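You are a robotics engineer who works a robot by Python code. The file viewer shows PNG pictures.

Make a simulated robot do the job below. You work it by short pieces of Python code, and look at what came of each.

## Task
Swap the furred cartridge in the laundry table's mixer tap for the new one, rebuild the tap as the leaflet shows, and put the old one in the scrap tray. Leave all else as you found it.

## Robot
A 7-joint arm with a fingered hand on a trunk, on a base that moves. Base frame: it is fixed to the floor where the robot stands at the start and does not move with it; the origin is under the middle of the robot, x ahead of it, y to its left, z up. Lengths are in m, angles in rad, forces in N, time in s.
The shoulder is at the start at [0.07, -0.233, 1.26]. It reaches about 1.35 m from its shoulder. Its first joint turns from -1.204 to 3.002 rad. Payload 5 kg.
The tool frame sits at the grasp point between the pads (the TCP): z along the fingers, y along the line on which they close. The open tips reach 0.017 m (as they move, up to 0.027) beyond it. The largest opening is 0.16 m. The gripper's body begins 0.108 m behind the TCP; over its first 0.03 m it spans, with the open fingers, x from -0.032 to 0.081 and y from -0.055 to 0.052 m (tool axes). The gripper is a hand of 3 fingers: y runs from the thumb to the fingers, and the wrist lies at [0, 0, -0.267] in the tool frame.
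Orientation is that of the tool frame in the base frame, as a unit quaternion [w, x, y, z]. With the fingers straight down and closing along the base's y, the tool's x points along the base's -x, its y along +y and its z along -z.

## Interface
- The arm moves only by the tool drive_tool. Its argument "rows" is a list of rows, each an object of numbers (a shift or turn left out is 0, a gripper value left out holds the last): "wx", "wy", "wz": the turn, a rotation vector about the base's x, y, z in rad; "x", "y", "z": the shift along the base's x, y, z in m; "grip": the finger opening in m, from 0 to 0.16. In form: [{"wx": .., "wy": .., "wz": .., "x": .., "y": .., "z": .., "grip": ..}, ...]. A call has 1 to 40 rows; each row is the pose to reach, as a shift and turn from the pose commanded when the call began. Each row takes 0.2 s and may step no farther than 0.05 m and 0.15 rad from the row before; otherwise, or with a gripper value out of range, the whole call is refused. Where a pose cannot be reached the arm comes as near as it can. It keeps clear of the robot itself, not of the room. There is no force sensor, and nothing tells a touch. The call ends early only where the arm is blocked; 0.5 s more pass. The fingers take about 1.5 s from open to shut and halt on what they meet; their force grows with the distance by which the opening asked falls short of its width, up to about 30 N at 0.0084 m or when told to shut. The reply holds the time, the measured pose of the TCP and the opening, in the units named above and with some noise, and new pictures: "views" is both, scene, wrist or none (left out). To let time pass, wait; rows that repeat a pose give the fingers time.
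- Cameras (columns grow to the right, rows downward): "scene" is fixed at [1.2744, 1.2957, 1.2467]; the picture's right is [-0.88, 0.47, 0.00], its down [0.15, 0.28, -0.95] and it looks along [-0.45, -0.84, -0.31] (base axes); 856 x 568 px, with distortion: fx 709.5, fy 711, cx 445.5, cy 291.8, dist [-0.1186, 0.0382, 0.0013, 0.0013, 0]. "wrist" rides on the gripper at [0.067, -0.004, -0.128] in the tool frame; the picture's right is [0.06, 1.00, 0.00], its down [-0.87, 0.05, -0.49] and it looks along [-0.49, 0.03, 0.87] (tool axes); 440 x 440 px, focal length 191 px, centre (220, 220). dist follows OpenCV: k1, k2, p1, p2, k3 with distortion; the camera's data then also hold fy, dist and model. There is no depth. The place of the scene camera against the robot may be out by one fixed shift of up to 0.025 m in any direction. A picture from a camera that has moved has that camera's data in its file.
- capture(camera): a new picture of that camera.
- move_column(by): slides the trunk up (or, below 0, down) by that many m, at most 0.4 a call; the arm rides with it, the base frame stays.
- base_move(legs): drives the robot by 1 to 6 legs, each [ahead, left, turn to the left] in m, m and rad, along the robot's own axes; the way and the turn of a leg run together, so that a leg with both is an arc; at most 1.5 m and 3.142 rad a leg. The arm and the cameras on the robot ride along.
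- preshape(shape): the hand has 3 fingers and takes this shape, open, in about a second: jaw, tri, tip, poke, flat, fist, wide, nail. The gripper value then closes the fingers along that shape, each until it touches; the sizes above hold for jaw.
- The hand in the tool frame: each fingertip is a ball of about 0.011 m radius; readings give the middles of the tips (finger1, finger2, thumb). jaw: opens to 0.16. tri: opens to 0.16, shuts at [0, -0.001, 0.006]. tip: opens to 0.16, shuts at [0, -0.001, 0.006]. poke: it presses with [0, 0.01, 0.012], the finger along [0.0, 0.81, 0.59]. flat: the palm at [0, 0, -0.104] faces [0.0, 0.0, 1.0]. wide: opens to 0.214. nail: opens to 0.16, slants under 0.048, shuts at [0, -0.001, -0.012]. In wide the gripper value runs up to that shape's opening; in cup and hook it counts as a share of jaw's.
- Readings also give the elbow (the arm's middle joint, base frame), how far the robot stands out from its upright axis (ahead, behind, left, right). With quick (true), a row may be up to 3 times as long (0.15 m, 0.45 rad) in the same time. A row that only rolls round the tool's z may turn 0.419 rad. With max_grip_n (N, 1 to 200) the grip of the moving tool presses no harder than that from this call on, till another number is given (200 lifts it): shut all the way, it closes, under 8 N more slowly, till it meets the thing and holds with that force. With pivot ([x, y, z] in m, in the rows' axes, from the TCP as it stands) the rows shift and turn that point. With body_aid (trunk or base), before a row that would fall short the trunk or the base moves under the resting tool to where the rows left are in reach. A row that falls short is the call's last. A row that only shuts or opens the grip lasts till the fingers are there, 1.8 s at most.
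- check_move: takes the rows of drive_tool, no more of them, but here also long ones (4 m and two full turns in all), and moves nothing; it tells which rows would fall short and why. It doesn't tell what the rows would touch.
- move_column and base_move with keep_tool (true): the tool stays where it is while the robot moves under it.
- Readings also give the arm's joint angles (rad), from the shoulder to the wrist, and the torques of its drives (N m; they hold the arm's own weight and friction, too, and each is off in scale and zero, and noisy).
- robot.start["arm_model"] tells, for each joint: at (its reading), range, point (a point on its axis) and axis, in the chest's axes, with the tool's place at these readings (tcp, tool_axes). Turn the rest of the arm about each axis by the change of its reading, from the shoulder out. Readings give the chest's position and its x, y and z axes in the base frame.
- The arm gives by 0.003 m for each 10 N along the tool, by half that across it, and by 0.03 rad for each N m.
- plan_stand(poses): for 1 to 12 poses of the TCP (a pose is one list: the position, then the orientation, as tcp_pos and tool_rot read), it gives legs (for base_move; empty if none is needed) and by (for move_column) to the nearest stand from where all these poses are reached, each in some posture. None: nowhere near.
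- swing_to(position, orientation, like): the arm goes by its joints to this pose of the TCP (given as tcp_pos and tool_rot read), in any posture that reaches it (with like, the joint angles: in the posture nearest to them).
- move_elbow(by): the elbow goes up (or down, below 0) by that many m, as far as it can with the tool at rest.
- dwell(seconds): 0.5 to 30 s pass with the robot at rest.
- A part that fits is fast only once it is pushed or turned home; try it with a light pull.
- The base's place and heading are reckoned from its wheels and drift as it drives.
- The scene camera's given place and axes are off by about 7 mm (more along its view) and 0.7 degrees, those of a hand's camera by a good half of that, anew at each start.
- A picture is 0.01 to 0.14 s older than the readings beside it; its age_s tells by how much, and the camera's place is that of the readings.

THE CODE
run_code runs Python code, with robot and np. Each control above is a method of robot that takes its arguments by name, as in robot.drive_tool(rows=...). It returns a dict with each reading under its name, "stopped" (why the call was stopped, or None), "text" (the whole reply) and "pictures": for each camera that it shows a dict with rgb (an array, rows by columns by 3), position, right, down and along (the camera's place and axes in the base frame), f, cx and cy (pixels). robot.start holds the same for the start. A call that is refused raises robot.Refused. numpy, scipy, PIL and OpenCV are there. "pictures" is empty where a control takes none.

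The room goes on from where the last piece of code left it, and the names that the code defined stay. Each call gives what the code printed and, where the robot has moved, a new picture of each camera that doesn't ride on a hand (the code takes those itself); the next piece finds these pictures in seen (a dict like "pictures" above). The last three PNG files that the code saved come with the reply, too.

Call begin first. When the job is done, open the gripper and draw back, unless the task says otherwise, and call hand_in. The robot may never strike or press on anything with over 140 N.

Request:
begin()

```text
The code runs in /workdir/runs/start0.
time_s: 0.0
tcp_pos: [0.4672, -0.6516, 1.1465]
tool_rot: [-0.001, 0.0, 1.0, 0.0]
finger_gap: 0.1598
shape: jaw
fingertips: [[0.0157, 0.0903, 0.0062], [-0.0148, 0.0902, 0.007], [-0.0003, -0.092, 0.0048]]
joint angles: [0.255, 2.07, -0.127, 2.072, -1.461, 0.489, 0.429]
joint torques: [13.13, 40.09, 13.09, -5.5, 0.1, -0.26, -0.4]
elbow: [0.0401, -0.7309, 1.5263]
trunk travel left (down, up): [-0.65, 0.29]
robot x, y, heading: [-0.0036, 0.0001, 0.005]
stands out: [0.522, 0.28, 0.28, 0.835]
chest position: [0.0022, -0.0074, 1.2594]
chest axes: [[1.0, 0.0, -0.0017], [0.0, 1.0, 0.006], [0.0017, -0.006, 1.0]]
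at 0 s; pictures: scene
```

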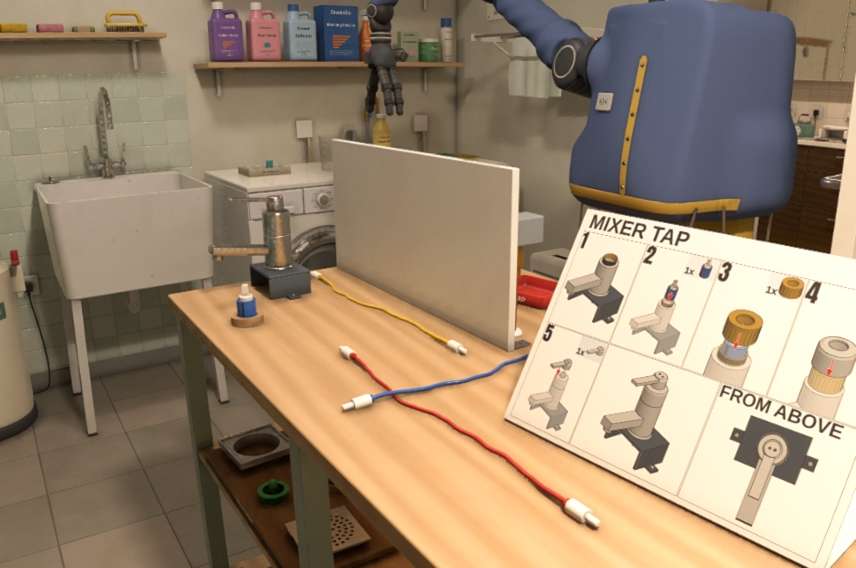

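```python
import pprint
s=robot.start
for k,v in s.items():
    if k not in('pictures','text'): print(k, v)
print({k:{kk:vv for kk,vv in v.items() if kk!='rgb'} for k,v in s['pictures'].items()})
from PIL import Image
import cv2
r=robot.capture(camera='wrist')
print(r.keys()); print(r['text'])
w=r['pictures']['wrist']; print({k:v for k,v in w.items() if k!='rgb'})
Image.fromarray(w['rgb']).resize((880,880),Image.LANCZOS).save('w.png')
sc=s['pictures']['scene']['rgb']
Image.fromarray(sc[190:568,480:856]).resize((1128,1134),Image.LANCZOS).save('leaf.png')
Image.fromarray(sc[170:350,180:380]).resize((1200,1080),Image.LANCZOS).save('tap.png')
```

```text
stopped None
time_s 0.0
tcp_pos [0.4672, -0.6516, 1.1465]
tool_rot [-0.001, 0.0, 1.0, 0.0]
finger_gap 0.1598
shape jaw
fingertips [[0.0157, 0.0903, 0.0062], [-0.0148, 0.0902, 0.007], [-0.0003, -0.092, 0.0048]]
joint angles [0.255, 2.07, -0.127, 2.072, -1.461, 0.489, 0.429]
joint torques [13.13, 40.09, 13.09, -5.5, 0.1, -0.26, -0.4]
elbow [0.0401, -0.7309, 1.5263]
trunk travel left (down, up) [-0.65, 0.29]
robot x, y, heading [-0.0036, 0.0001, 0.005]
stands out [0.522, 0.28, 0.28, 0.835]
chest position [0.0022, -0.0074, 1.2594]
chest axes [[1.0, 0.0, -0.0017], [0.0, 1.0, 0.006], [0.0017, -0.006, 1.0]]
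arm_model {'at': [0.25499, 2.06944, -0.12793, 2.07136, -1.46136, 0.48887, 0.43022], 'range': [[-1.15192, 2.96706], [-0.40143, 2.56563], [-2.56563, 2.56563], [0.03491, 2.51327], [-1.46608, 1.46608], [-2.00713, 2.00713], [-3.00197, 3.00197]], 'point': [[0.0678, -0.1377, 0.0015], [0.0678, -0.2257, 0.002], [0.0474, -0.3732, 0.0808], [0.0369, -0.7196, 0.2701], [0.4431, -0.5938, 0.2465], [0.4617, -0.635, 0.1638], [0.4619, -0.6356, 0.1088]], 'axis': [[0.0, -1.0, 0.006], [-0.9672, -0.0015, -0.2539], [-0.1214, -0.8755, 0.4677], [-0.0977, 0.4795, 0.8721], [0.3675, -0.797, 0.4793], [0.9087, 0.4175, -0.0026], [0.0023, -0.0112, -0.9999]], 'slides': [False, False, False, False, False, False, False], 'tcp': [0.4623, -0.6379, -0.1029], 'tool_axes': [[-1.0, -0.0005, -0.0023], [-0.0005, 0.9999, -0.0112], [0.0023, -0.0112, -0.9999]]}
{'scene': {'position': array([1.2744, 1.2957, 1.2467]), 'right': array([-0.8822,  0.4709,  0.    ]), 'down': array([ 0.1479,  0.2771, -0.9494]), 'along': array([-0.4471, -0.8375, -0.3141]), 'f': 709.5, 'cx': 445.5, 'cy': 291.8, 'fy': 711.0, 'dist': array([-0.1186,  0.0382,  0.0013,  0.0013,  0.    ]), 'model': 'radial', 'age_s': 0.08}, 'wrist': {'position': array([ 0.3988, -0.6558,  1.2742]), 'right': array([-0.0632,  0.998 ,  0.0019]), 'down': array([0.8699, 0.0542, 0.4901]), 'along': array([ 0.4891,  0.0326, -0.8716]), 'f': 190.9, 'cx': 220.0, 'cy': 220.0, 'age_s': 0.024}}
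dict_keys(['stopped', 'text', 'taken', 'pictures'])
taken
{'position': array([ 0.3988, -0.6558,  1.2742]), 'right': array([-0.0632,  0.998 ,  0.0019]), 'down': array([0.8699, 0.0542, 0.4901]), 'along': array([ 0.4891,  0.0326, -0.8716]), 'f': 190.9, 'cx': 220.0, 'cy': 220.0, 'age_s': 0.024}
at 0 s; pictures: w.png, leaf.png, tap.png
```

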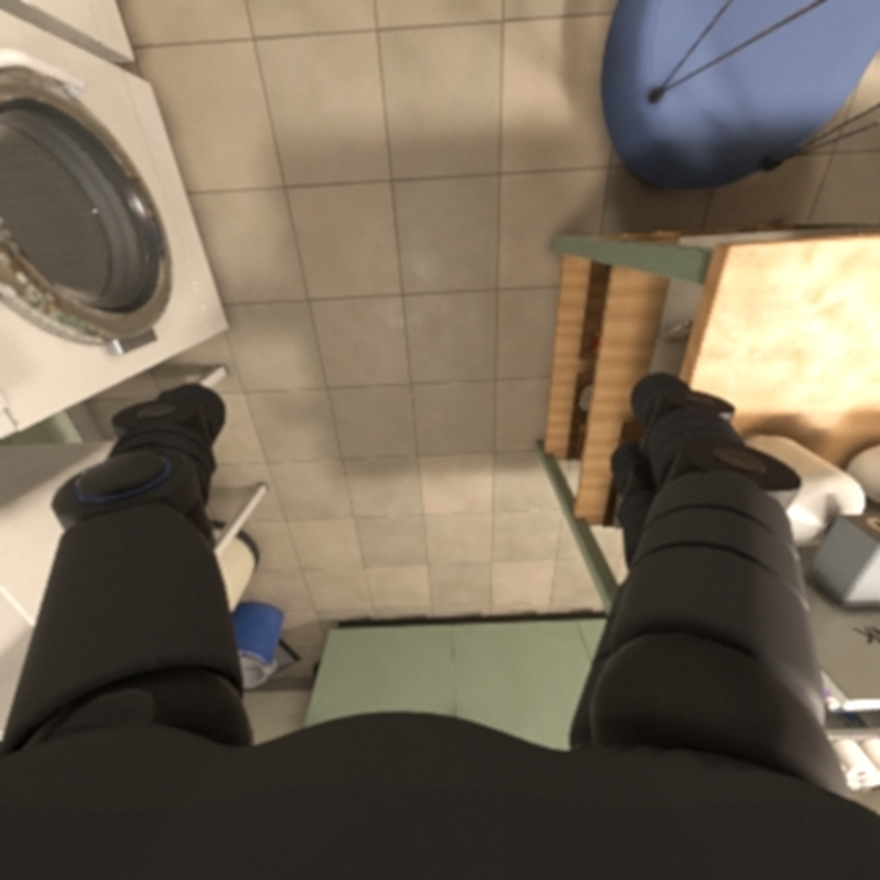

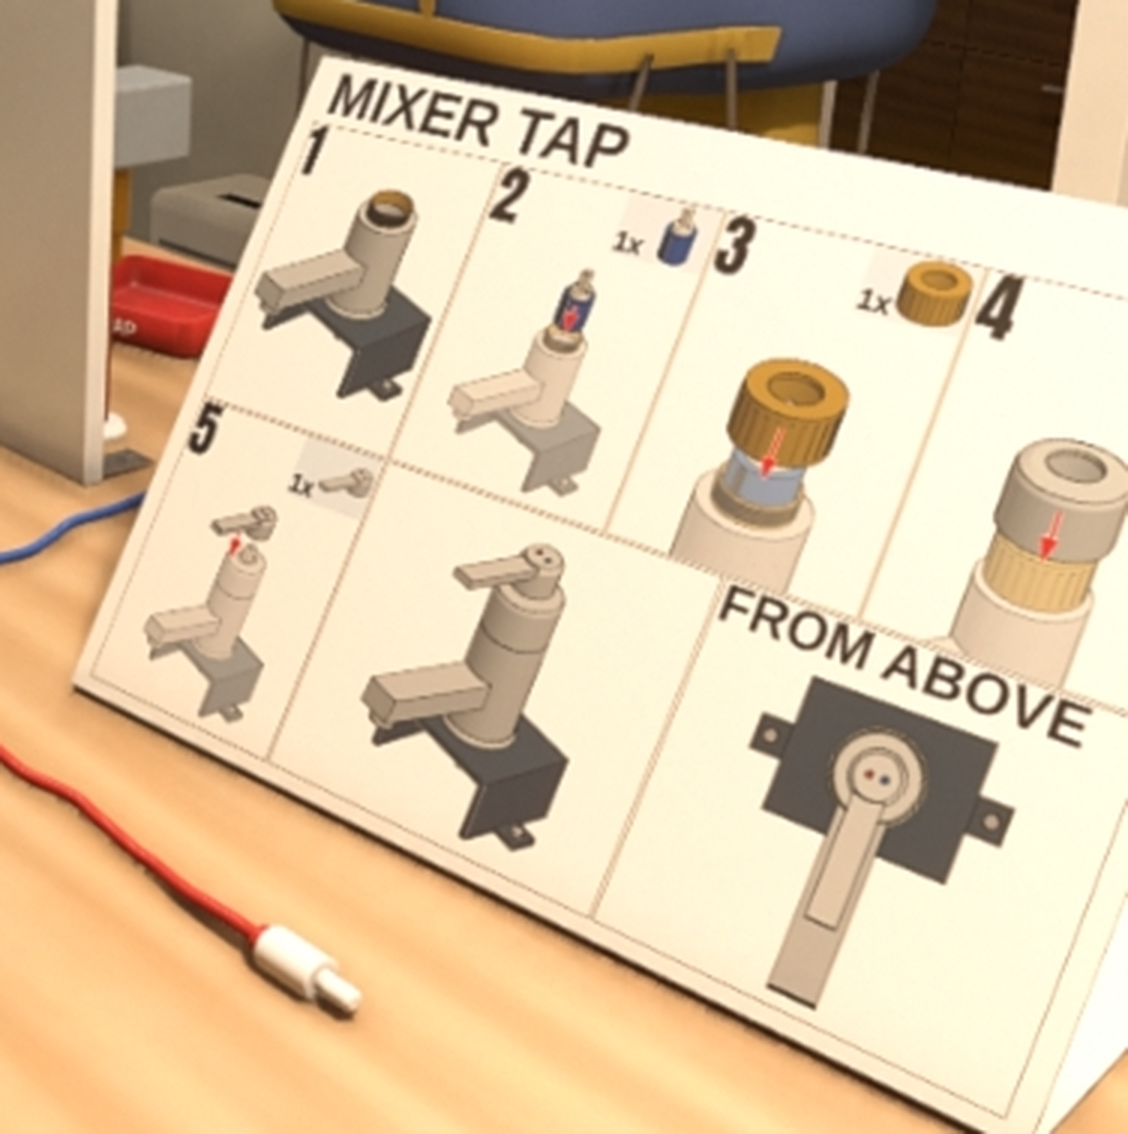

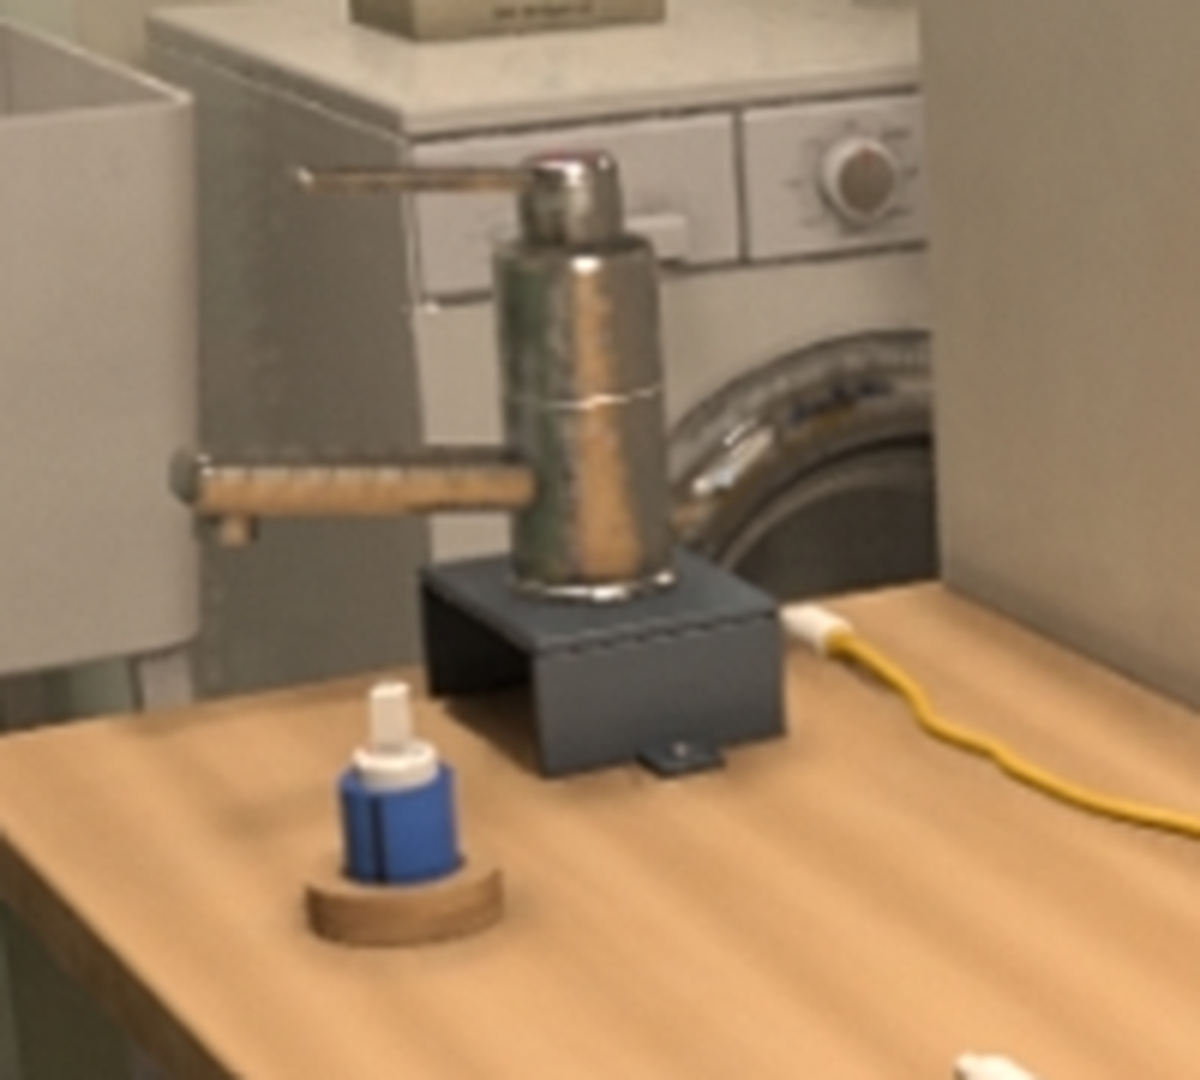

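```python
from scipy.spatial.transform import Rotation as Rot
from PIL import ImageDraw
def ray(p,u,v):
    if 'dist' in p and p['dist'] is not None:
        K=np.array([[p['f'],0,p['cx']],[0,p.get('fy',p['f']),p['cy']],[0,0,1]])
        x,y=cv2.undistortPoints(np.array([[[u,v]]],float),K,np.array(p['dist']))[0,0]
    else:
        x=(u-p['cx'])/p['f']; y=(v-p['cy'])/p['f']
    d=np.array(p['along'])+x*np.array(p['right'])+y*np.array(p['down'])
    return np.array(p['position']),d/np.linalg.norm(d)
def onz(p,u,v,z):
    o,d=ray(p,u,v); return o+d*(z-o[2])/d[2]
def proj(p,X):
    X=np.atleast_2d(X)-np.array(p['position'])
    c=np.stack([X@p['right'],X@p['down'],X@p['along']],1)
    if 'dist' in p:
        K=np.array([[p['f'],0,p['cx']],[0,p.get('fy',p['f']),p['cy']],[0,0,1]])
        return cv2.projectPoints(c,np.zeros(3),np.zeros(3),K,np.array(p['dist']))[0][:,0]
    return np.stack([p['cx']+p['f']*c[:,0]/c[:,2],p['cy']+p['f']*c[:,1]/c[:,2]],1)
def tri(obs):
    A=np.zeros((3,3));b=np.zeros(3)
    rs=[ray(*o) for o in obs]
    for o,d in rs:
        M=np.eye(3)-np.outer(d,d);A+=M;b+=M@o
    X=np.linalg.solve(A,b)
    return X,[np.linalg.norm(np.cross(X-o,d)) for o,d in rs]
S0=s['pictures']['scene']
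for z in (0.72,0.76,0.8,0.85,0.9):
    print(z,[ (n,onz(S0,u,v,z).round(3)[:2]) for n,u,v in [('corner',169,295),('tapfoot',270,299),('cart',247,322),('partL',337,267),('partR',510,350),('tray',535,295),('leaf',506,421)]])
print(onz(w,722/2,243/2,0.8),onz(w,722/2,243/2,0.75),onz(w,556/2,243/2,0.0))
print(proj(S0,s['tcp_pos']))
```

```text
0.72 [('corner', array([ 1.116, -0.398])), ('tapfoot', array([ 0.907, -0.253])), ('cart', array([ 0.99 , -0.128])), ('partL', array([ 0.68 , -0.429])), ('partR', array([0.582, 0.258])), ('tray', array([0.351, 0.011])), ('leaf', array([0.739, 0.489]))]
0.76 [('corner', array([ 1.128, -0.269])), ('tapfoot', array([ 0.935, -0.136])), ('cart', array([ 1.012, -0.02 ])), ('partL', array([ 0.725, -0.298])), ('partR', array([0.634, 0.337])), ('tray', array([0.422, 0.108])), ('leaf', array([0.779, 0.55 ]))]
0.8 [('corner', array([ 1.14 , -0.141])), ('tapfoot', array([ 0.963, -0.018])), ('cart', array([1.033, 0.088])), ('partL', array([ 0.77 , -0.167])), ('partR', array([0.687, 0.416])), ('tray', array([0.492, 0.206])), ('leaf', array([0.82 , 0.611]))]
0.85 [('corner', array([1.155, 0.02 ])), ('tapfoot', array([0.998, 0.129])), ('cart', array([1.06 , 0.223])), ('partL', array([ 0.827, -0.003])), ('partR', array([0.753, 0.514])), ('tray', array([0.579, 0.328])), ('leaf', array([0.871, 0.688]))]
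0.9 [('corner', array([1.17 , 0.181])), ('tapfoot', array([1.033, 0.276])), ('cart', array([1.087, 0.359])), ('partL', array([0.883, 0.161])), ('partR', array([0.819, 0.613])), ('tray', array([0.667, 0.45 ])), ('leaf', array([0.922, 0.764]))]
[ 0.39608577 -0.3426031   0.8       ] [ 0.39579958 -0.30957938  0.75      ] [ 0.42266494 -0.30678148  0.        ]
[[374.5364123   95.93737284]]
at 0 s; pictures: none, as the robot has not moved
```

```python
def ony(p,u,v,y):
    o,d=ray(p,u,v); return o+d*(y-o[1])/d[1]
print(ony(S0,335,139,-0.33), ony(S0,516,168,0.318), ony(S0,276,196,-0.21))
def q2R(q): return Rot.from_quat([q[1],q[2],q[3],q[0]])
def R2q(R):
    q=R.as_quat(); return [q[3],q[0],q[1],q[2]]
DOWN=Rot.from_matrix(np.array([[-1,0,0],[0,1,0],[0,0,-1.]]).T)
def Rz(a): return Rot.from_rotvec([0,0,a])
class St: pass
st=St(); st.p=np.array(s['tcp_pos']); st.R=DOWN; st.last=s; st.g=0.16
def mkrows(p,R,grip=None,step=0.04,astep=0.12,minrows=1,p0=None,R0=None):
    p0=st.p if p0 is None else p0; R0=st.R if R0 is None else R0
    dp=np.array(p)-p0; rv=(R*R0.inv()).as_rotvec()
    n=max(minrows,int(np.ceil(np.linalg.norm(dp)/step)),int(np.ceil(np.linalg.norm(rv)/astep)))
    rows=[]
    for i in range(1,n+1):
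        f=i/n; r=dict(x=dp[0]*f,y=dp[1]*f,z=dp[2]*f,wx=rv[0]*f,wy=rv[1]*f,wz=rv[2]*f)
        r={k:float(v) for k,v in r.items()}
        if grip is not None: r['grip']=float(grip)
        rows.append(r)
    return rows
def rep(r):
    st.last=r
    e=(q2R(r['tool_rot'])*st.R.inv()).as_rotvec()
    print('t',r['time_s'],'tcp',r['tcp_pos'],'err',(np.array(r['tcp_pos'])-st.p).round(4),'rerr',e.round(3),'gap',r['finger_gap'],'stop',r['stopped'])
def go(p=None,R=None,grip=None,step=0.04,astep=0.12,hold=0,minrows=1,quiet=False,**kw):
    p=st.p.copy() if p is None else np.array(p,float); R=st.R if R is None else R
    rows=mkrows(p,R,grip,step,astep,minrows)
    rows+= [dict(rows[-1]) for _ in range(hold)]
    if len(rows)>40: raise Exception('too many rows')
    r=robot.drive_tool(rows=rows,**kw)
    if r['stopped']:
        print('STOPPED',r['text']); st.p=np.array(r['tcp_pos']); st.R=q2R(r['tool_rot'])
    else: st.p=p; st.R=R
    if grip is not None: st.g=grip
    if quiet: st.last=r
    else: rep(r)
    return r
def chk(p,R):
    r=robot.check_move(rows=mkrows(p,R,step=0.1,astep=0.3)); print(r['text']); return r
pics={}
def snap(name,cam='wrist',scale=2):
    p=robot.capture(camera=cam)['pictures'][cam]; pics[name]=p
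    if scale:
        im=Image.fromarray(p['rgb']); im.resize((im.width*scale,im.height*scale),Image.LANCZOS).save(name+'.png')
    return p
def crop(p,u0,v0,u1,v1,name,scale=6,grid=10,pts=None):
    if isinstance(p,str): p=pics[p]
    im=Image.fromarray(p['rgb'][v0:v1,u0:u1]).resize(((u1-u0)*scale,(v1-v0)*scale),Image.BICUBIC)
    d=ImageDraw.Draw(im)
    if grid:
        for u in range((u0//grid+1)*grid,u1,grid):
            x=(u-u0+.5)*scale; d.line([x,0,x,8],fill=(255,255,0)); d.text((x+2,8),str(u),fill=(255,255,0))
        for v in range((v0//grid+1)*grid,v1,grid):
            y=(v-v0+.5)*scale; d.line([0,y,8,y],fill=(255,255,0)); d.text((10,y-5),str(v),fill=(255,255,0))
    if pts is not None:
        for u,v in pts:
            x=(u-u0+.5)*scale;y=(v-v0+.5)*scale; d.ellipse([x-1.5,y-1.5,x+1.5,y+1.5],fill=(255,0,255))
    im.save(name+'.png'); return im
chk([0.55,-0.3,1.3],DOWN)
```

```text
[ 0.704853   -0.33        1.06590917] [0.6206171  0.318      1.07433066] [ 0.88721249 -0.21        0.96531266]
every row is in reach
fingertips at the last pose, as now bent (base frame): [[0.533, -0.209, 1.295], [0.563, -0.209, 1.295], [0.548, -0.391, 1.297]]
at 0 s; pictures: scene
```

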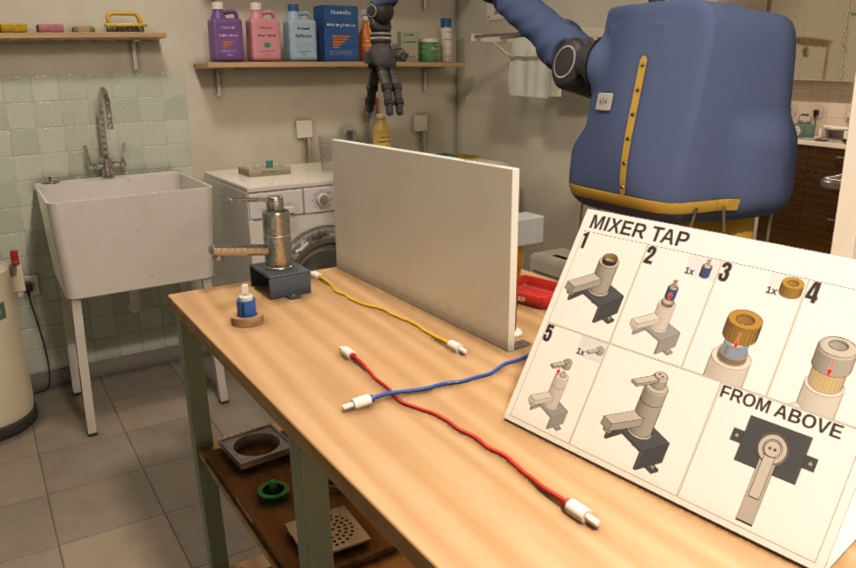

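```python
go([0.467,-0.65,1.28])
go([0.55,-0.2,1.28]); snap('a1')
go([0.85,-0.2,1.28]); snap('a2')
print(st.last['text'])
```

```text
t 2.1 tcp [0.4645, -0.6487, 1.2826] err [-0.0025  0.0013  0.0026] rerr [0.002 0.002 0.   ] gap 0.1599 stop None
t 5.5 tcp [0.5489, -0.1978, 1.2813] err [-0.0011  0.0022  0.0013] rerr [0.002 0.002 0.   ] gap 0.1599 stop None
t 7.5 tcp [0.6967, -0.1993, 1.2807] err [-0.1533  0.0007  0.0007] rerr [ 0.012 -0.006  0.002] gap 0.1599 stop None
time_s: 7.5
tcp_pos: [0.6967, -0.1993, 1.2807]
tool_rot: [0.003, -0.001, 1.0, 0.006]
finger_gap: 0.1599
shape: jaw
fingertips: [[0.0141, 0.0898, 0.006], [-0.015, 0.0901, 0.0048], [-0.0003, -0.092, 0.0048]]
joint angles: [-0.668, 2.559, 1.073, 1.82, -1.45, 0.712, 1.094]
joint torques: [36.81, 10.67, 11.67, -8.63, 0.01, -0.22, -0.43]
elbow: [0.3873, -0.5151, 1.628]
out of reach, approached as far as the arm can: row 5 (row 5: joint 2, 5 at its end (1 is at the shoulder); short by 0.039 m and 0.0 rad)
joints allow a turn about the tool's z of: [1.92, -4.014]
trunk travel left (down, up): [-0.65, 0.29]
robot x, y, heading: [-0.0036, 0.0001, 0.005]
stands out: [0.76, 0.28, 0.28, 0.616]
chest position: [0.0053, -0.0048, 1.2597]
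chest axes: [[1.0, 0.0001, -0.0037], [-0.0001, 1.0, 0.0038], [0.0037, -0.0038, 1.0]]
at 8 s; pictures: scene, a1.png, a2.png
```

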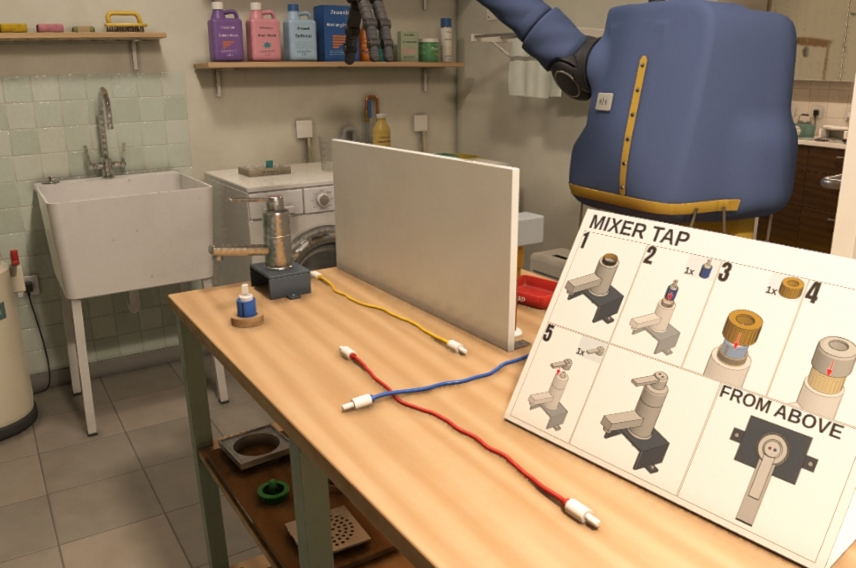

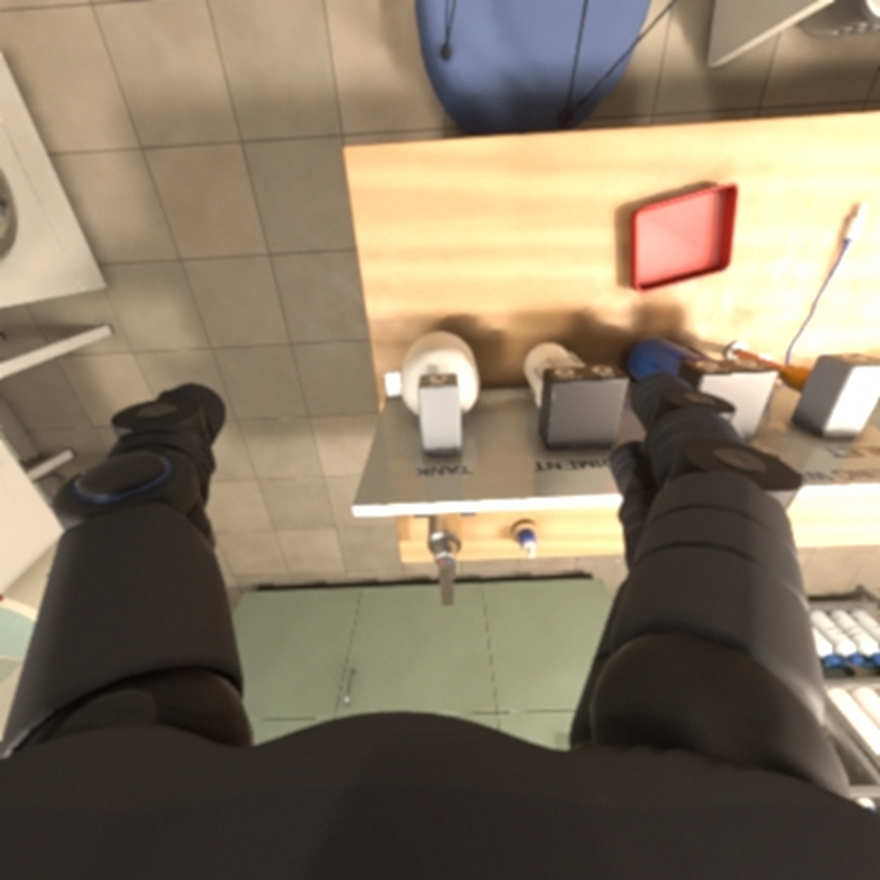

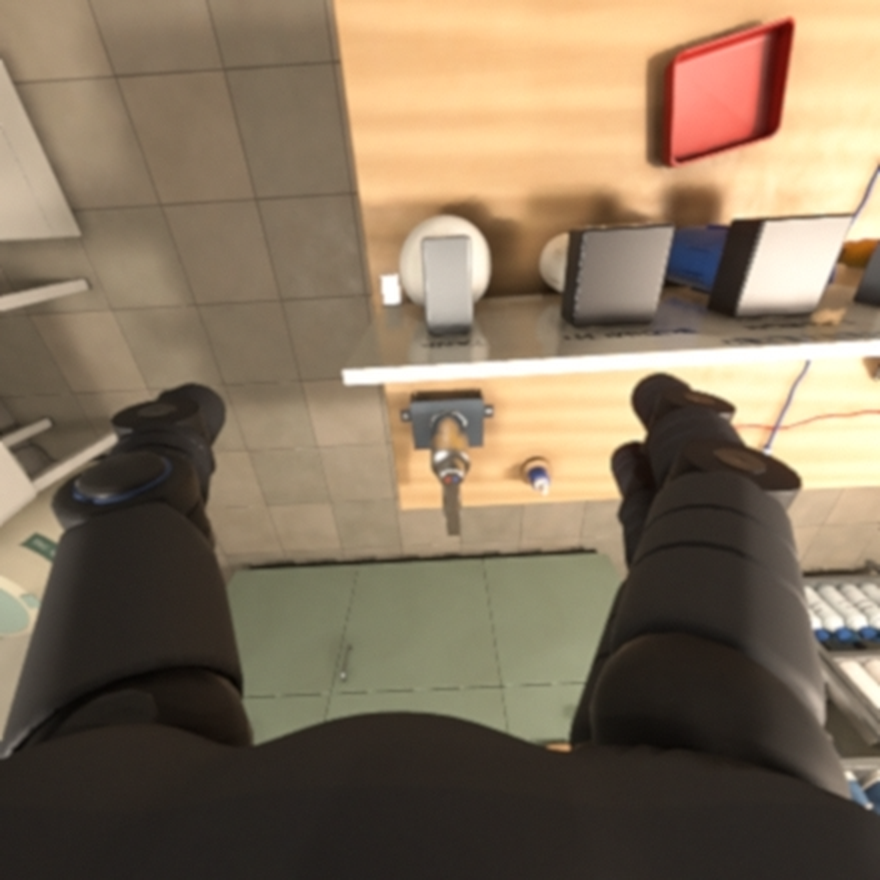

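```python
def sync(r=None):
    r=r or st.last
    st.p=np.array(r['tcp_pos']); st.R=q2R(r['tool_rot'])
sync()
print([k for k in st.last.keys()])
a1,a2=pics['a1'],pics['a2']
for n,(u,v) in dict(wash=(228,328),washback=(135,62),sinkleg1=(222,372),sinkleg2=(262,487),bucket=(250,620),greenL=(330,625),greenR=(605,615),tleg=(556,243),tleg2=(540,442)).items():
    print(n,onz(w,u/2,v/2,0).round(3))
for n,(u,v) in dict(wash=(104,288),sinkleg1=(110,330),sinkleg2=(70,456),greenL=(245,588),greenR=(590,577),cart=(800,600),bin=(712,65)).items():
    print(n,onz(a1,u/2,v/2,0).round(3))
print('corner',tri([(a2,400/2,510/2),(a1,401/2,561/2),(S0,169,295)]))
print('corner near',tri([(w,722/2,243/2),(a1,345/2,147/2)]))
print('part top',tri([(a2,343/2,377/2),(a1,353/2,511/2),(S0,335,139)]))
print('tap top',tri([(a2,450/2,478/2),(a1,443/2,547/2),(S0,275,196)]))
print('cart top',tri([(a2,543/2,488/2),(a1,531/2,552/2),(S0,245,284)]))
for uv in [(92,435),(225,402),(30,425),(0,440)]: print(onz(S0,*uv,0))
```

```text
['stopped', 'text', 'time_s', 'tcp_pos', 'tool_rot', 'finger_gap', 'shape', 'fingertips', 'joint angles', 'joint torques', 'elbow', 'out of reach, approached as far as the arm can', "joints allow a turn about the tool's z of", 'trunk travel left (down, up)', 'robot x, y, heading', 'stands out', 'chest position', 'chest axes', 'pictures']
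wash [ 0.736 -1.33   0.   ]
washback [ 0.097 -1.423  0.   ]
sinkleg1 [ 0.89  -1.382  0.   ]
sinkleg2 [ 1.38  -1.324  0.   ]
bucket [ 2.247 -1.527  0.   ]
greenL [ 2.264 -1.115  0.   ]
greenR [2.096 0.308 0.   ]
tleg [ 0.423 -0.307  0.   ]
tleg2 [ 1.099 -0.224  0.   ]
wash [ 0.744 -1.347  0.   ]
sinkleg1 [ 0.89  -1.377  0.   ]
sinkleg2 [ 1.453 -1.743  0.   ]
greenL [ 2.255 -1.143  0.   ]
greenR [2.056 0.699 0.   ]
cart [2.165 1.91  0.   ]
bin [0.054 0.519 0.   ]
corner (array([ 1.14460858, -0.24419653,  0.78313045]), [np.float64(0.01117254074531319), np.float64(0.00916936412736496), np.float64(0.020240349916220524)])
corner near (array([ 0.39831619, -0.33019641,  0.7804644 ]), [np.float64(0.002377226345914647), np.float64(0.00237722634591468)])
part top (array([ 0.74411396, -0.27350144,  1.08541899]), [np.float64(0.010422006897541438), np.float64(0.01235295323125384), np.float64(0.02221173511482803)])
tap top (array([ 0.91280131, -0.16603116,  0.98169349]), [np.float64(0.014850854294387388), np.float64(0.002476017949871893), np.float64(0.01384252533575784)])
cart top (array([1.02672483, 0.01561697, 0.85664995]), [np.float64(0.005760130002331263), np.float64(0.007879533357068626), np.float64(0.012785125920605725)])
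[ 1.36940995 -1.19683693  0.        ]
[ 0.88285906 -1.24078915  0.        ]
[ 1.58008693 -1.37965469  0.        ]
[ 1.67763664 -1.30508682  0.        ]
at 8 s; pictures: none, as the robot has not moved
```

```python
am=s['arm_model']; AT=np.array(am['at']); RNG=np.array(am['range']); PT=np.array(am['point']); AX=np.array(am['axis']); AX=AX/np.linalg.norm(AX,axis=1)[:,None]
T0=np.array(am['tcp']); TA=Rot.from_matrix(np.array(am['tool_axes']).T).as_matrix()
def fk(q,full=False):
    R=np.eye(3);t=np.zeros(3);ps=[];axs=[]
    for i in range(7):
        p=R@PT[i]+t;a=R@AX[i];ps.append(p);axs.append(a)
        Ri=Rot.from_rotvec(a*(q[i]-AT[i])).as_matrix()
        R=Ri@R;t=Ri@(t-p)+p
    if full: return R@T0+t,R@TA,np.array(ps),np.array(axs)
    return R@T0+t,R@TA
print(fk(st.last['joint angles'])[0]+st.last['chest position'])
def ik(p,R,q0,it=60):
    q=np.array(q0,float); mid=RNG.mean(1); half=(RNG[:,1]-RNG[:,0])/2
    for k in range(it):
        x,Rm,ps,axs=fk(q,True)
        e=np.r_[p-x,Rot.from_matrix(R@Rm.T).as_rotvec()*0.3]
        J=np.vstack([np.cross(axs,x-ps).T,axs.T*0.3])
        Jp=J.T@np.linalg.inv(J@J.T+1e-4*np.eye(6))
        u=(q-mid)/half; u[6]=0
        g=-u**5/half*(0.3 if k<it-10 else 0)
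        dq=Jp@e+(np.eye(7)-Jp@J)@g
        dq*=min(1,0.3/np.abs(dq).max())
        q=np.clip(q+dq,RNG[:,0],RNG[:,1])
    m=np.minimum(q-RNG[:,0],RNG[:,1]-q)[:6].min()
    return q,np.linalg.norm(e),m
for dz in (-0.25,-0.35,-0.45,-0.55):
    print('dz',dz)
    for x in (0.4,0.5,0.6,0.7):
        out=[]
        for y in (-0.6,-0.45,-0.3,-0.15,0.0):
            q,e,m=ik(np.array([x,y,dz]),DOWN.as_matrix(),AT)
            out.append('%5.2f'%m if e<2e-3 else '  -  ')
        print(x,out)
```

```text
[ 0.69455047 -0.19144448  1.28662231]
dz -0.25
0.4 [' 0.20', '  -  ', '  -  ', '  -  ', '  -  ']
0.5 [' 0.37', ' 0.17', ' 0.07', ' 0.04', '  -  ']
0.6 [' 0.38', ' 0.33', ' 0.20', ' 0.01', '  -  ']
0.7 [' 0.30', ' 0.24', ' 0.12', '  -  ', '  -  ']
dz -0.35
0.4 [' 0.22', ' 0.00', '  -  ', '  -  ', '  -  ']
0.5 [' 0.38', ' 0.19', ' 0.08', ' 0.00', '  -  ']
0.6 [' 0.44', ' 0.35', ' 0.19', ' 0.00', '  -  ']
0.7 [' 0.34', ' 0.25', ' 0.12', '  -  ', '  -  ']
dz -0.45
0.4 [' 0.28', ' 0.03', '  -  ', '  -  ', '  -  ']
0.5 [' 0.43', ' 0.24', ' 0.14', '  -  ', '  -  ']
0.6 [' 0.40', ' 0.26', ' 0.10', '  -  ', '  -  ']
0.7 [' 0.22', ' 0.15', ' 0.05', '  -  ', '  -  ']
dz -0.55
0.4 [' 0.38', ' 0.18', '  -  ', '  -  ', '  -  ']
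0.5 [' 0.20', ' 0.13', '  -  ', '  -  ', '  -  ']
0.6 [' 0.16', ' 0.06', '  -  ', '  -  ', '  -  ']
0.7 [' 0.03', '  -  ', '  -  ', '  -  ', '  -  ']
at 8 s; pictures: none, as the robot has not moved
```

```python
def go(p=None,R=None,grip=None,step=0.04,astep=0.12,hold=0,minrows=1,quiet=False,**kw):
    p=st.p.copy() if p is None else np.array(p,float); R=st.R if R is None else R
    rows=mkrows(p,R,grip,step,astep,minrows)
    rows+= [dict(rows[-1]) for _ in range(hold)]
    if len(rows)>40: raise Exception('too many rows')
    r=robot.drive_tool(rows=rows,**kw)
    short=[k for k in r if 'out of reach' in k]
    if grip is not None: st.g=grip
    if r['stopped'] or short:
        print('STOPPED',r['text']); st.last=r; sync(r); raise Exception('move ended early')
    st.p=p; st.R=R
    if quiet: st.last=r
    else: rep(r)
    return r
go([0.52,-0.55,1.28],DOWN)
print(st.last['joint angles'])
go(R=Rz(-2.2)*DOWN,astep=0.3); snap('b1'); print(st.last['text'])
```

```text
t 10.1 tcp [0.5213, -0.5496, 1.279] err [ 0.0013  0.0004 -0.001 ] rerr [-0.002  0.002  0.002] gap 0.1599 stop None
[0.066, 2.379, 0.101, 2.021, -1.3, 0.782, 0.574]
t 12.3 tcp [0.52, -0.5508, 1.2799] err [ 0.     -0.0008 -0.0001] rerr [ 0.003  0.004 -0.006] gap 0.1599 stop None
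time_s: 12.3
tcp_pos: [0.52, -0.5508, 1.2799]
tool_rot: [-0.002, 0.893, 0.451, -0.001]
finger_gap: 0.1599
shape: jaw
fingertips: [[0.0141, 0.0898, 0.006], [-0.015, 0.0901, 0.0048], [-0.0003, -0.092, 0.0048]]
joint angles: [0.066, 2.37, 0.11, 2.012, -1.319, 0.785, 2.77]
joint torques: [16.52, 31.77, 9.1, -10.03, 0.07, -0.36, -0.53]
elbow: [0.0794, -0.6228, 1.6675]
joints allow a turn about the tool's z of: [0.175, -5.76]
trunk travel left (down, up): [-0.65, 0.29]
robot x, y, heading: [-0.0036, 0.0001, 0.005]
stands out: [0.617, 0.28, 0.28, 0.729]
chest position: [0.0034, -0.0058, 1.2592]
chest axes: [[1.0, 0.0, -0.0021], [0.0, 1.0, 0.0051], [0.0021, -0.0051, 1.0]]
at 12 s; pictures: scene, b1.png
```

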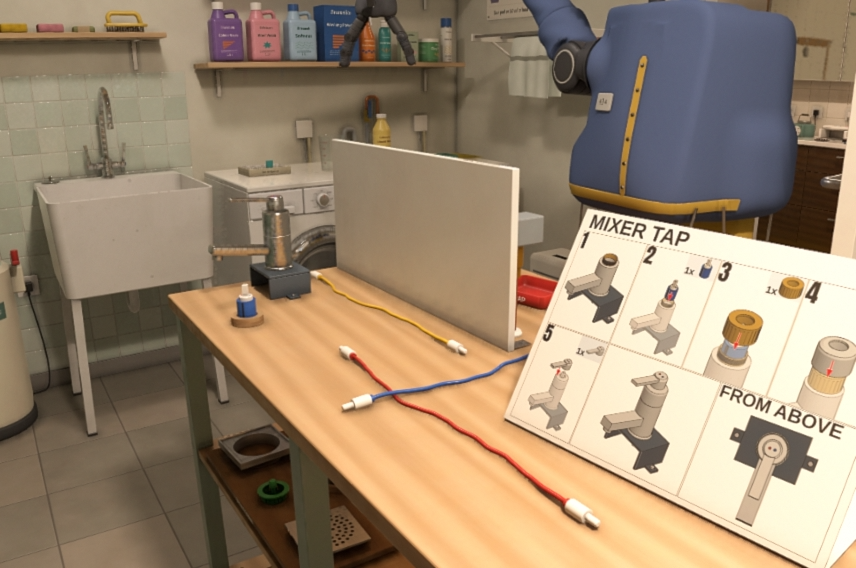

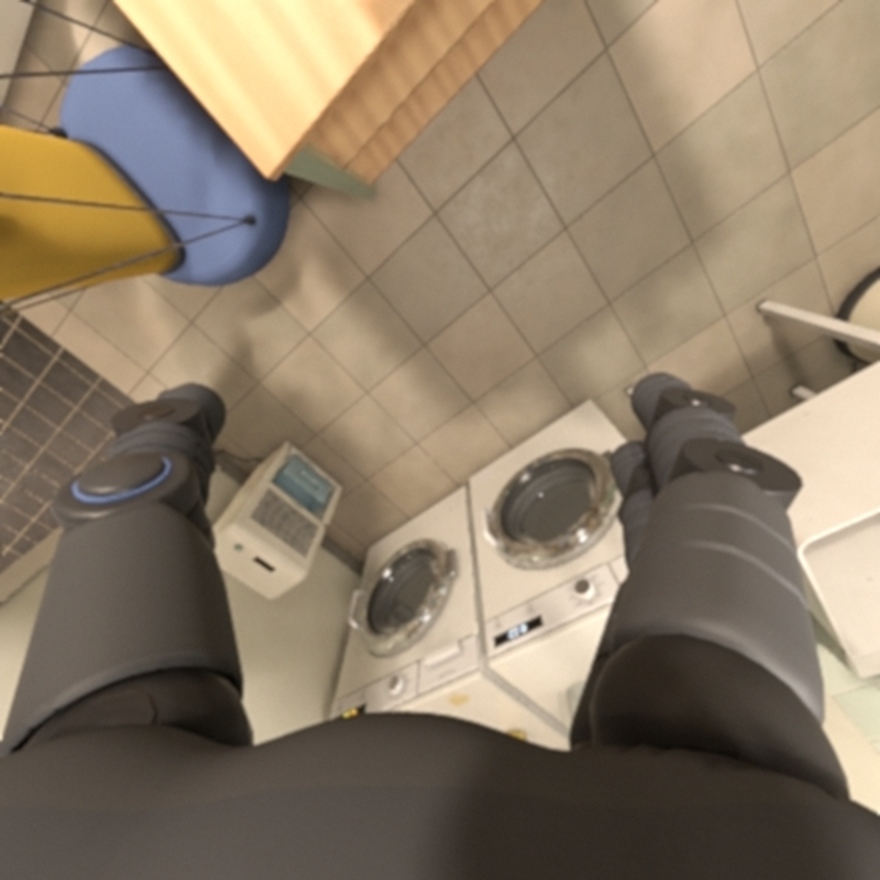

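```python
b1=pics['b1']
for n,(u,v) in dict(deh1=(289,442),deh2=(342,488),w1=(590,400),w2=(468,480),w3=(368,550),tleg=(372,195),sl=(762,307),base1=(290,200),base2=(220,286)).items():
    print(n,onz(b1,u/2,v/2,0).round(3))
print(onz(b1,275/2,180/2,0.77), onz(b1,735/2,438/2,0.85),onz(b1,880/2,358/2,0.6))
go(R=DOWN,astep=0.3)
```

```text
deh1 [-0.424 -0.818  0.   ]
deh2 [-0.39  -1.126  0.   ]
w1 [ 0.725 -1.325  0.   ]
w2 [ 0.116 -1.397  0.   ]
w3 [-0.529 -1.495  0.   ]
tleg [ 0.418 -0.307  0.   ]
sl [ 1.369 -1.317  0.   ]
base1 [ 0.193 -0.178  0.   ]
base2 [-0.188 -0.232 -0.   ]
[ 0.3905995  -0.32303707  0.77      ] [ 0.79963755 -1.01967295  0.85      ] [ 1.21502211 -1.21623094  0.6       ]
t 14.5 tcp [0.5185, -0.5507, 1.2803] err [-0.0015 -0.0007  0.0003] rerr [-0.004 -0.004  0.   ] gap 0.1599 stop None
at 15 s; pictures: scene
```

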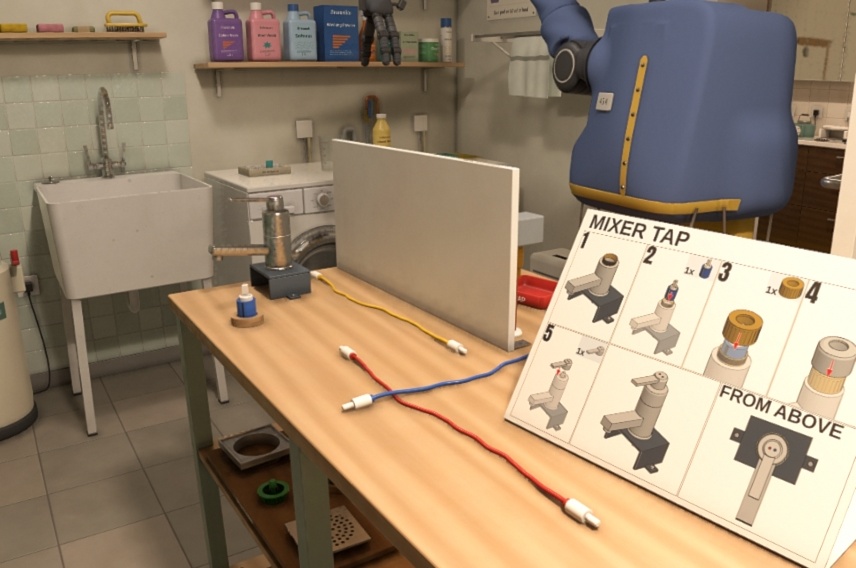

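```python
r=robot.base_move(legs=[[0,-0.42,0],[0.12,-0.32,0]]); print(r['text'])
r=robot.base_move(legs=[[0,0,np.radians(93)]]); print(r['text'])
```

```text
time_s: 20.4
tcp_pos: [0.6394, -1.2712, 1.2817]
tool_rot: [0.003, -0.002, 1.0, -0.002]
finger_gap: 0.1599
shape: jaw
fingertips: [[0.0141, 0.0898, 0.006], [-0.015, 0.0901, 0.0048], [-0.0003, -0.092, 0.0048]]
joint angles: [0.08, 2.44, 0.038, 2.03, -1.21, 0.806, 0.6]
joint torques: [15.17, 28.05, 8.13, -10.68, 0.13, -0.28, -0.27]
elbow: [0.1944, -1.3216, 1.6924]
trunk travel left (down, up): [-0.65, 0.29]
robot x, y, heading: [0.116, -0.7251, 0.006]
stands out: [0.579, 0.28, 0.28, 0.698]
chest position: [0.1197, -0.7332, 1.2593]
chest axes: [[1.0, 0.0075, -0.0017], [-0.0075, 1.0, 0.0042], [0.0017, -0.0042, 1.0]]
time_s: 24.6
tcp_pos: [0.6394, -0.1809, 1.2799]
tool_rot: [-0.002, 0.723, -0.691, 0.001]
finger_gap: 0.1599
shape: jaw
fingertips: [[0.0141, 0.0898, 0.006], [-0.015, 0.0901, 0.0048], [-0.0003, -0.092, 0.0048]]
joint angles: [0.082, 2.44, 0.037, 2.03, -1.211, 0.806, 0.597]
joint torques: [16.43, 28.55, 8.86, -10.67, -0.07, -0.36, -0.39]
elbow: [0.7079, -0.6261, 1.6936]
trunk travel left (down, up): [-0.65, 0.29]
robot x, y, heading: [0.1197, -0.7294, 1.619]
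stands out: [0.58, 0.28, 0.28, 0.699]
chest position: [0.1234, -0.7231, 1.2596]
chest axes: [[-0.0502, 0.9987, -0.0026], [-0.9987, -0.0502, 0.0048], [0.0047, 0.0028, 1.0]]
at 25 s; pictures: scene
```

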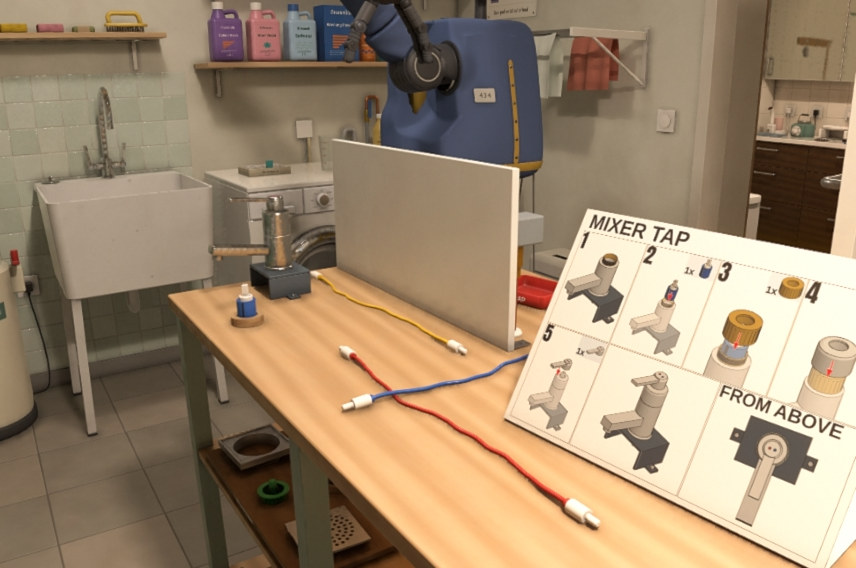

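```python
r=robot.base_move(legs=[[-0.03,-0.35,0]]); print(r['text']); st.last=r; sync()
def Rd(yaw): return Rz(yaw)*DOWN   # yaw = direction in which the wrist camera looks
go([0.93,-0.2,1.2],Rd(np.pi/2)); snap('c1'); print(st.last['text'])
```

```text
time_s: 27.8
tcp_pos: [0.9888, -0.1912, 1.2816]
tool_rot: [-0.003, 0.724, -0.69, 0.001]
finger_gap: 0.1599
shape: jaw
fingertips: [[0.0141, 0.0898, 0.006], [-0.015, 0.0901, 0.0048], [-0.0003, -0.092, 0.0048]]
joint angles: [0.08, 2.44, 0.038, 2.03, -1.21, 0.806, 0.6]
joint torques: [15.72, 28.02, 8.49, -10.64, -0.02, -0.29, -0.31]
elbow: [1.0569, -0.6341, 1.691]
trunk travel left (down, up): [-0.65, 0.29]
robot x, y, heading: [0.4662, -0.7396, 1.619]
stands out: [0.58, 0.28, 0.28, 0.698]
chest position: [0.4732, -0.7349, 1.2592]
chest axes: [[-0.0526, 0.9986, -0.0019], [-0.9986, -0.0526, 0.0044], [0.0043, 0.0022, 1.0]]
t 28.9 tcp [0.9299, -0.2, 1.1997] err [-0.0001  0.     -0.0003] rerr [0.001 0.004 0.   ] gap 0.1599 stop None
time_s: 28.9
tcp_pos: [0.9299, -0.2, 1.1997]
tool_rot: [0.001, 0.707, -0.707, -0.002]
finger_gap: 0.1599
shape: jaw
fingertips: [[0.0141, 0.0898, 0.006], [-0.015, 0.0901, 0.0048], [-0.0003, -0.092, 0.0048]]
joint angles: [0.017, 2.351, 0.12, 2.197, -1.131, 0.675, 0.88]
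joint torques: [17.06, 30.98, 10.06, -8.91, -0.03, -0.25, -0.42]
elbow: [1.0903, -0.6052, 1.66]
joints allow a turn about the tool's z of: [2.094, -3.84]
trunk travel left (down, up): [-0.65, 0.29]
robot x, y, heading: [0.4658, -0.7396, 1.619]
stands out: [0.576, 0.28, 0.28, 0.738]
chest position: [0.4737, -0.735, 1.2592]
chest axes: [[-0.0527, 0.9986, -0.0017], [-0.9986, -0.0526, 0.0051], [0.0051, 0.002, 1.0]]
at 29 s; pictures: scene, c1.png
```

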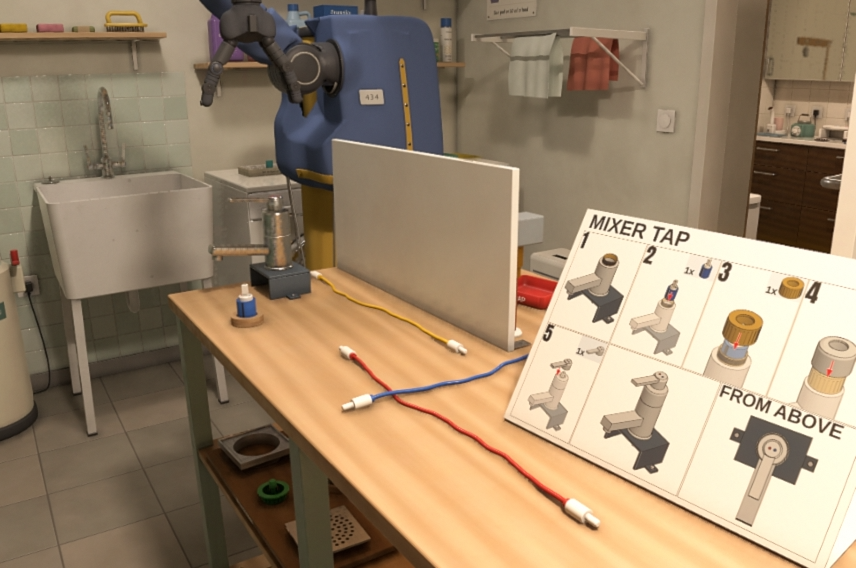

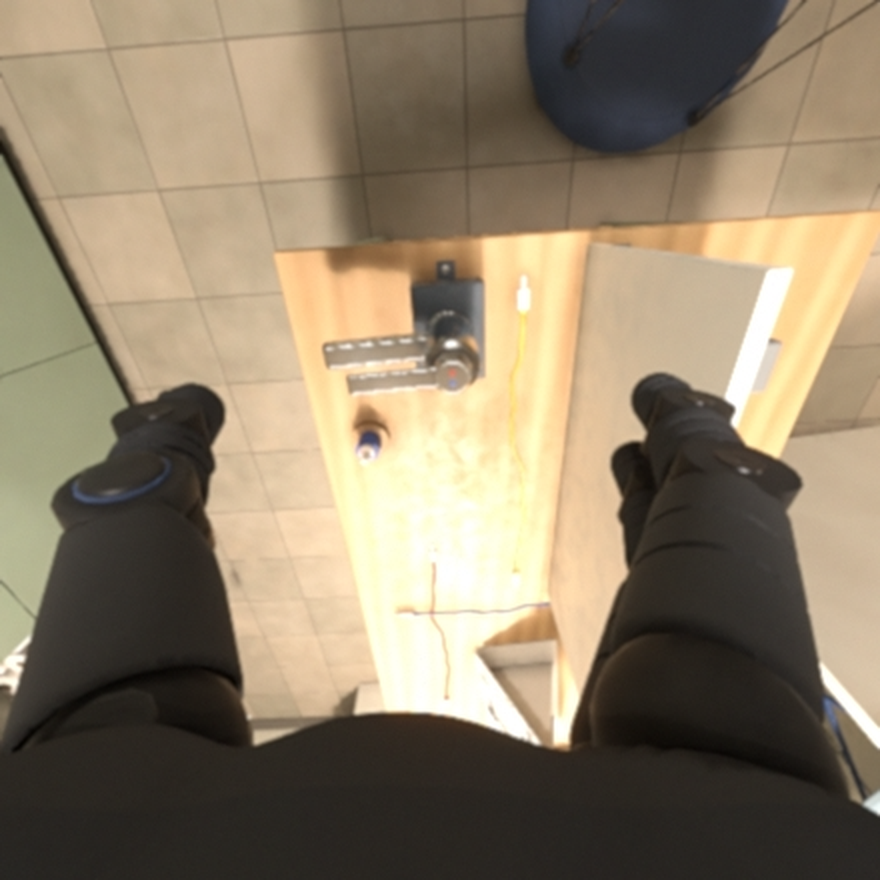

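```python
go([0.92,-0.2,1.04],Rd(np.pi/2),hold=1); snap('c2')
go([0.95,-0.19,1.04],Rd(np.pi),astep=0.14,hold=1); snap('c3')
go([0.93,-0.15,1.04],Rd(1.5*np.pi),astep=0.14,hold=1); snap('c4')
print(st.last['joint angles'])
```

```text
t 30.7 tcp [0.9195, -0.1995, 1.0387] err [-0.0005  0.0005 -0.0013] rerr [0.    0.003 0.   ] gap 0.1599 stop None
t 33.7 tcp [0.9499, -0.1889, 1.0392] err [-0.0001  0.0011 -0.0008] rerr [-0.006  0.     0.   ] gap 0.1599 stop None
t 36.8 tcp [0.9316, -0.1486, 1.0385] err [ 0.0016  0.0014 -0.0015] rerr [-0.004 -0.001  0.003] gap 0.1599 stop None
[-0.286, 2.33, 0.077, 2.192, -0.904, 0.412, -2.182]
at 37 s; pictures: scene, c2.png, c3.png, c4.png
```

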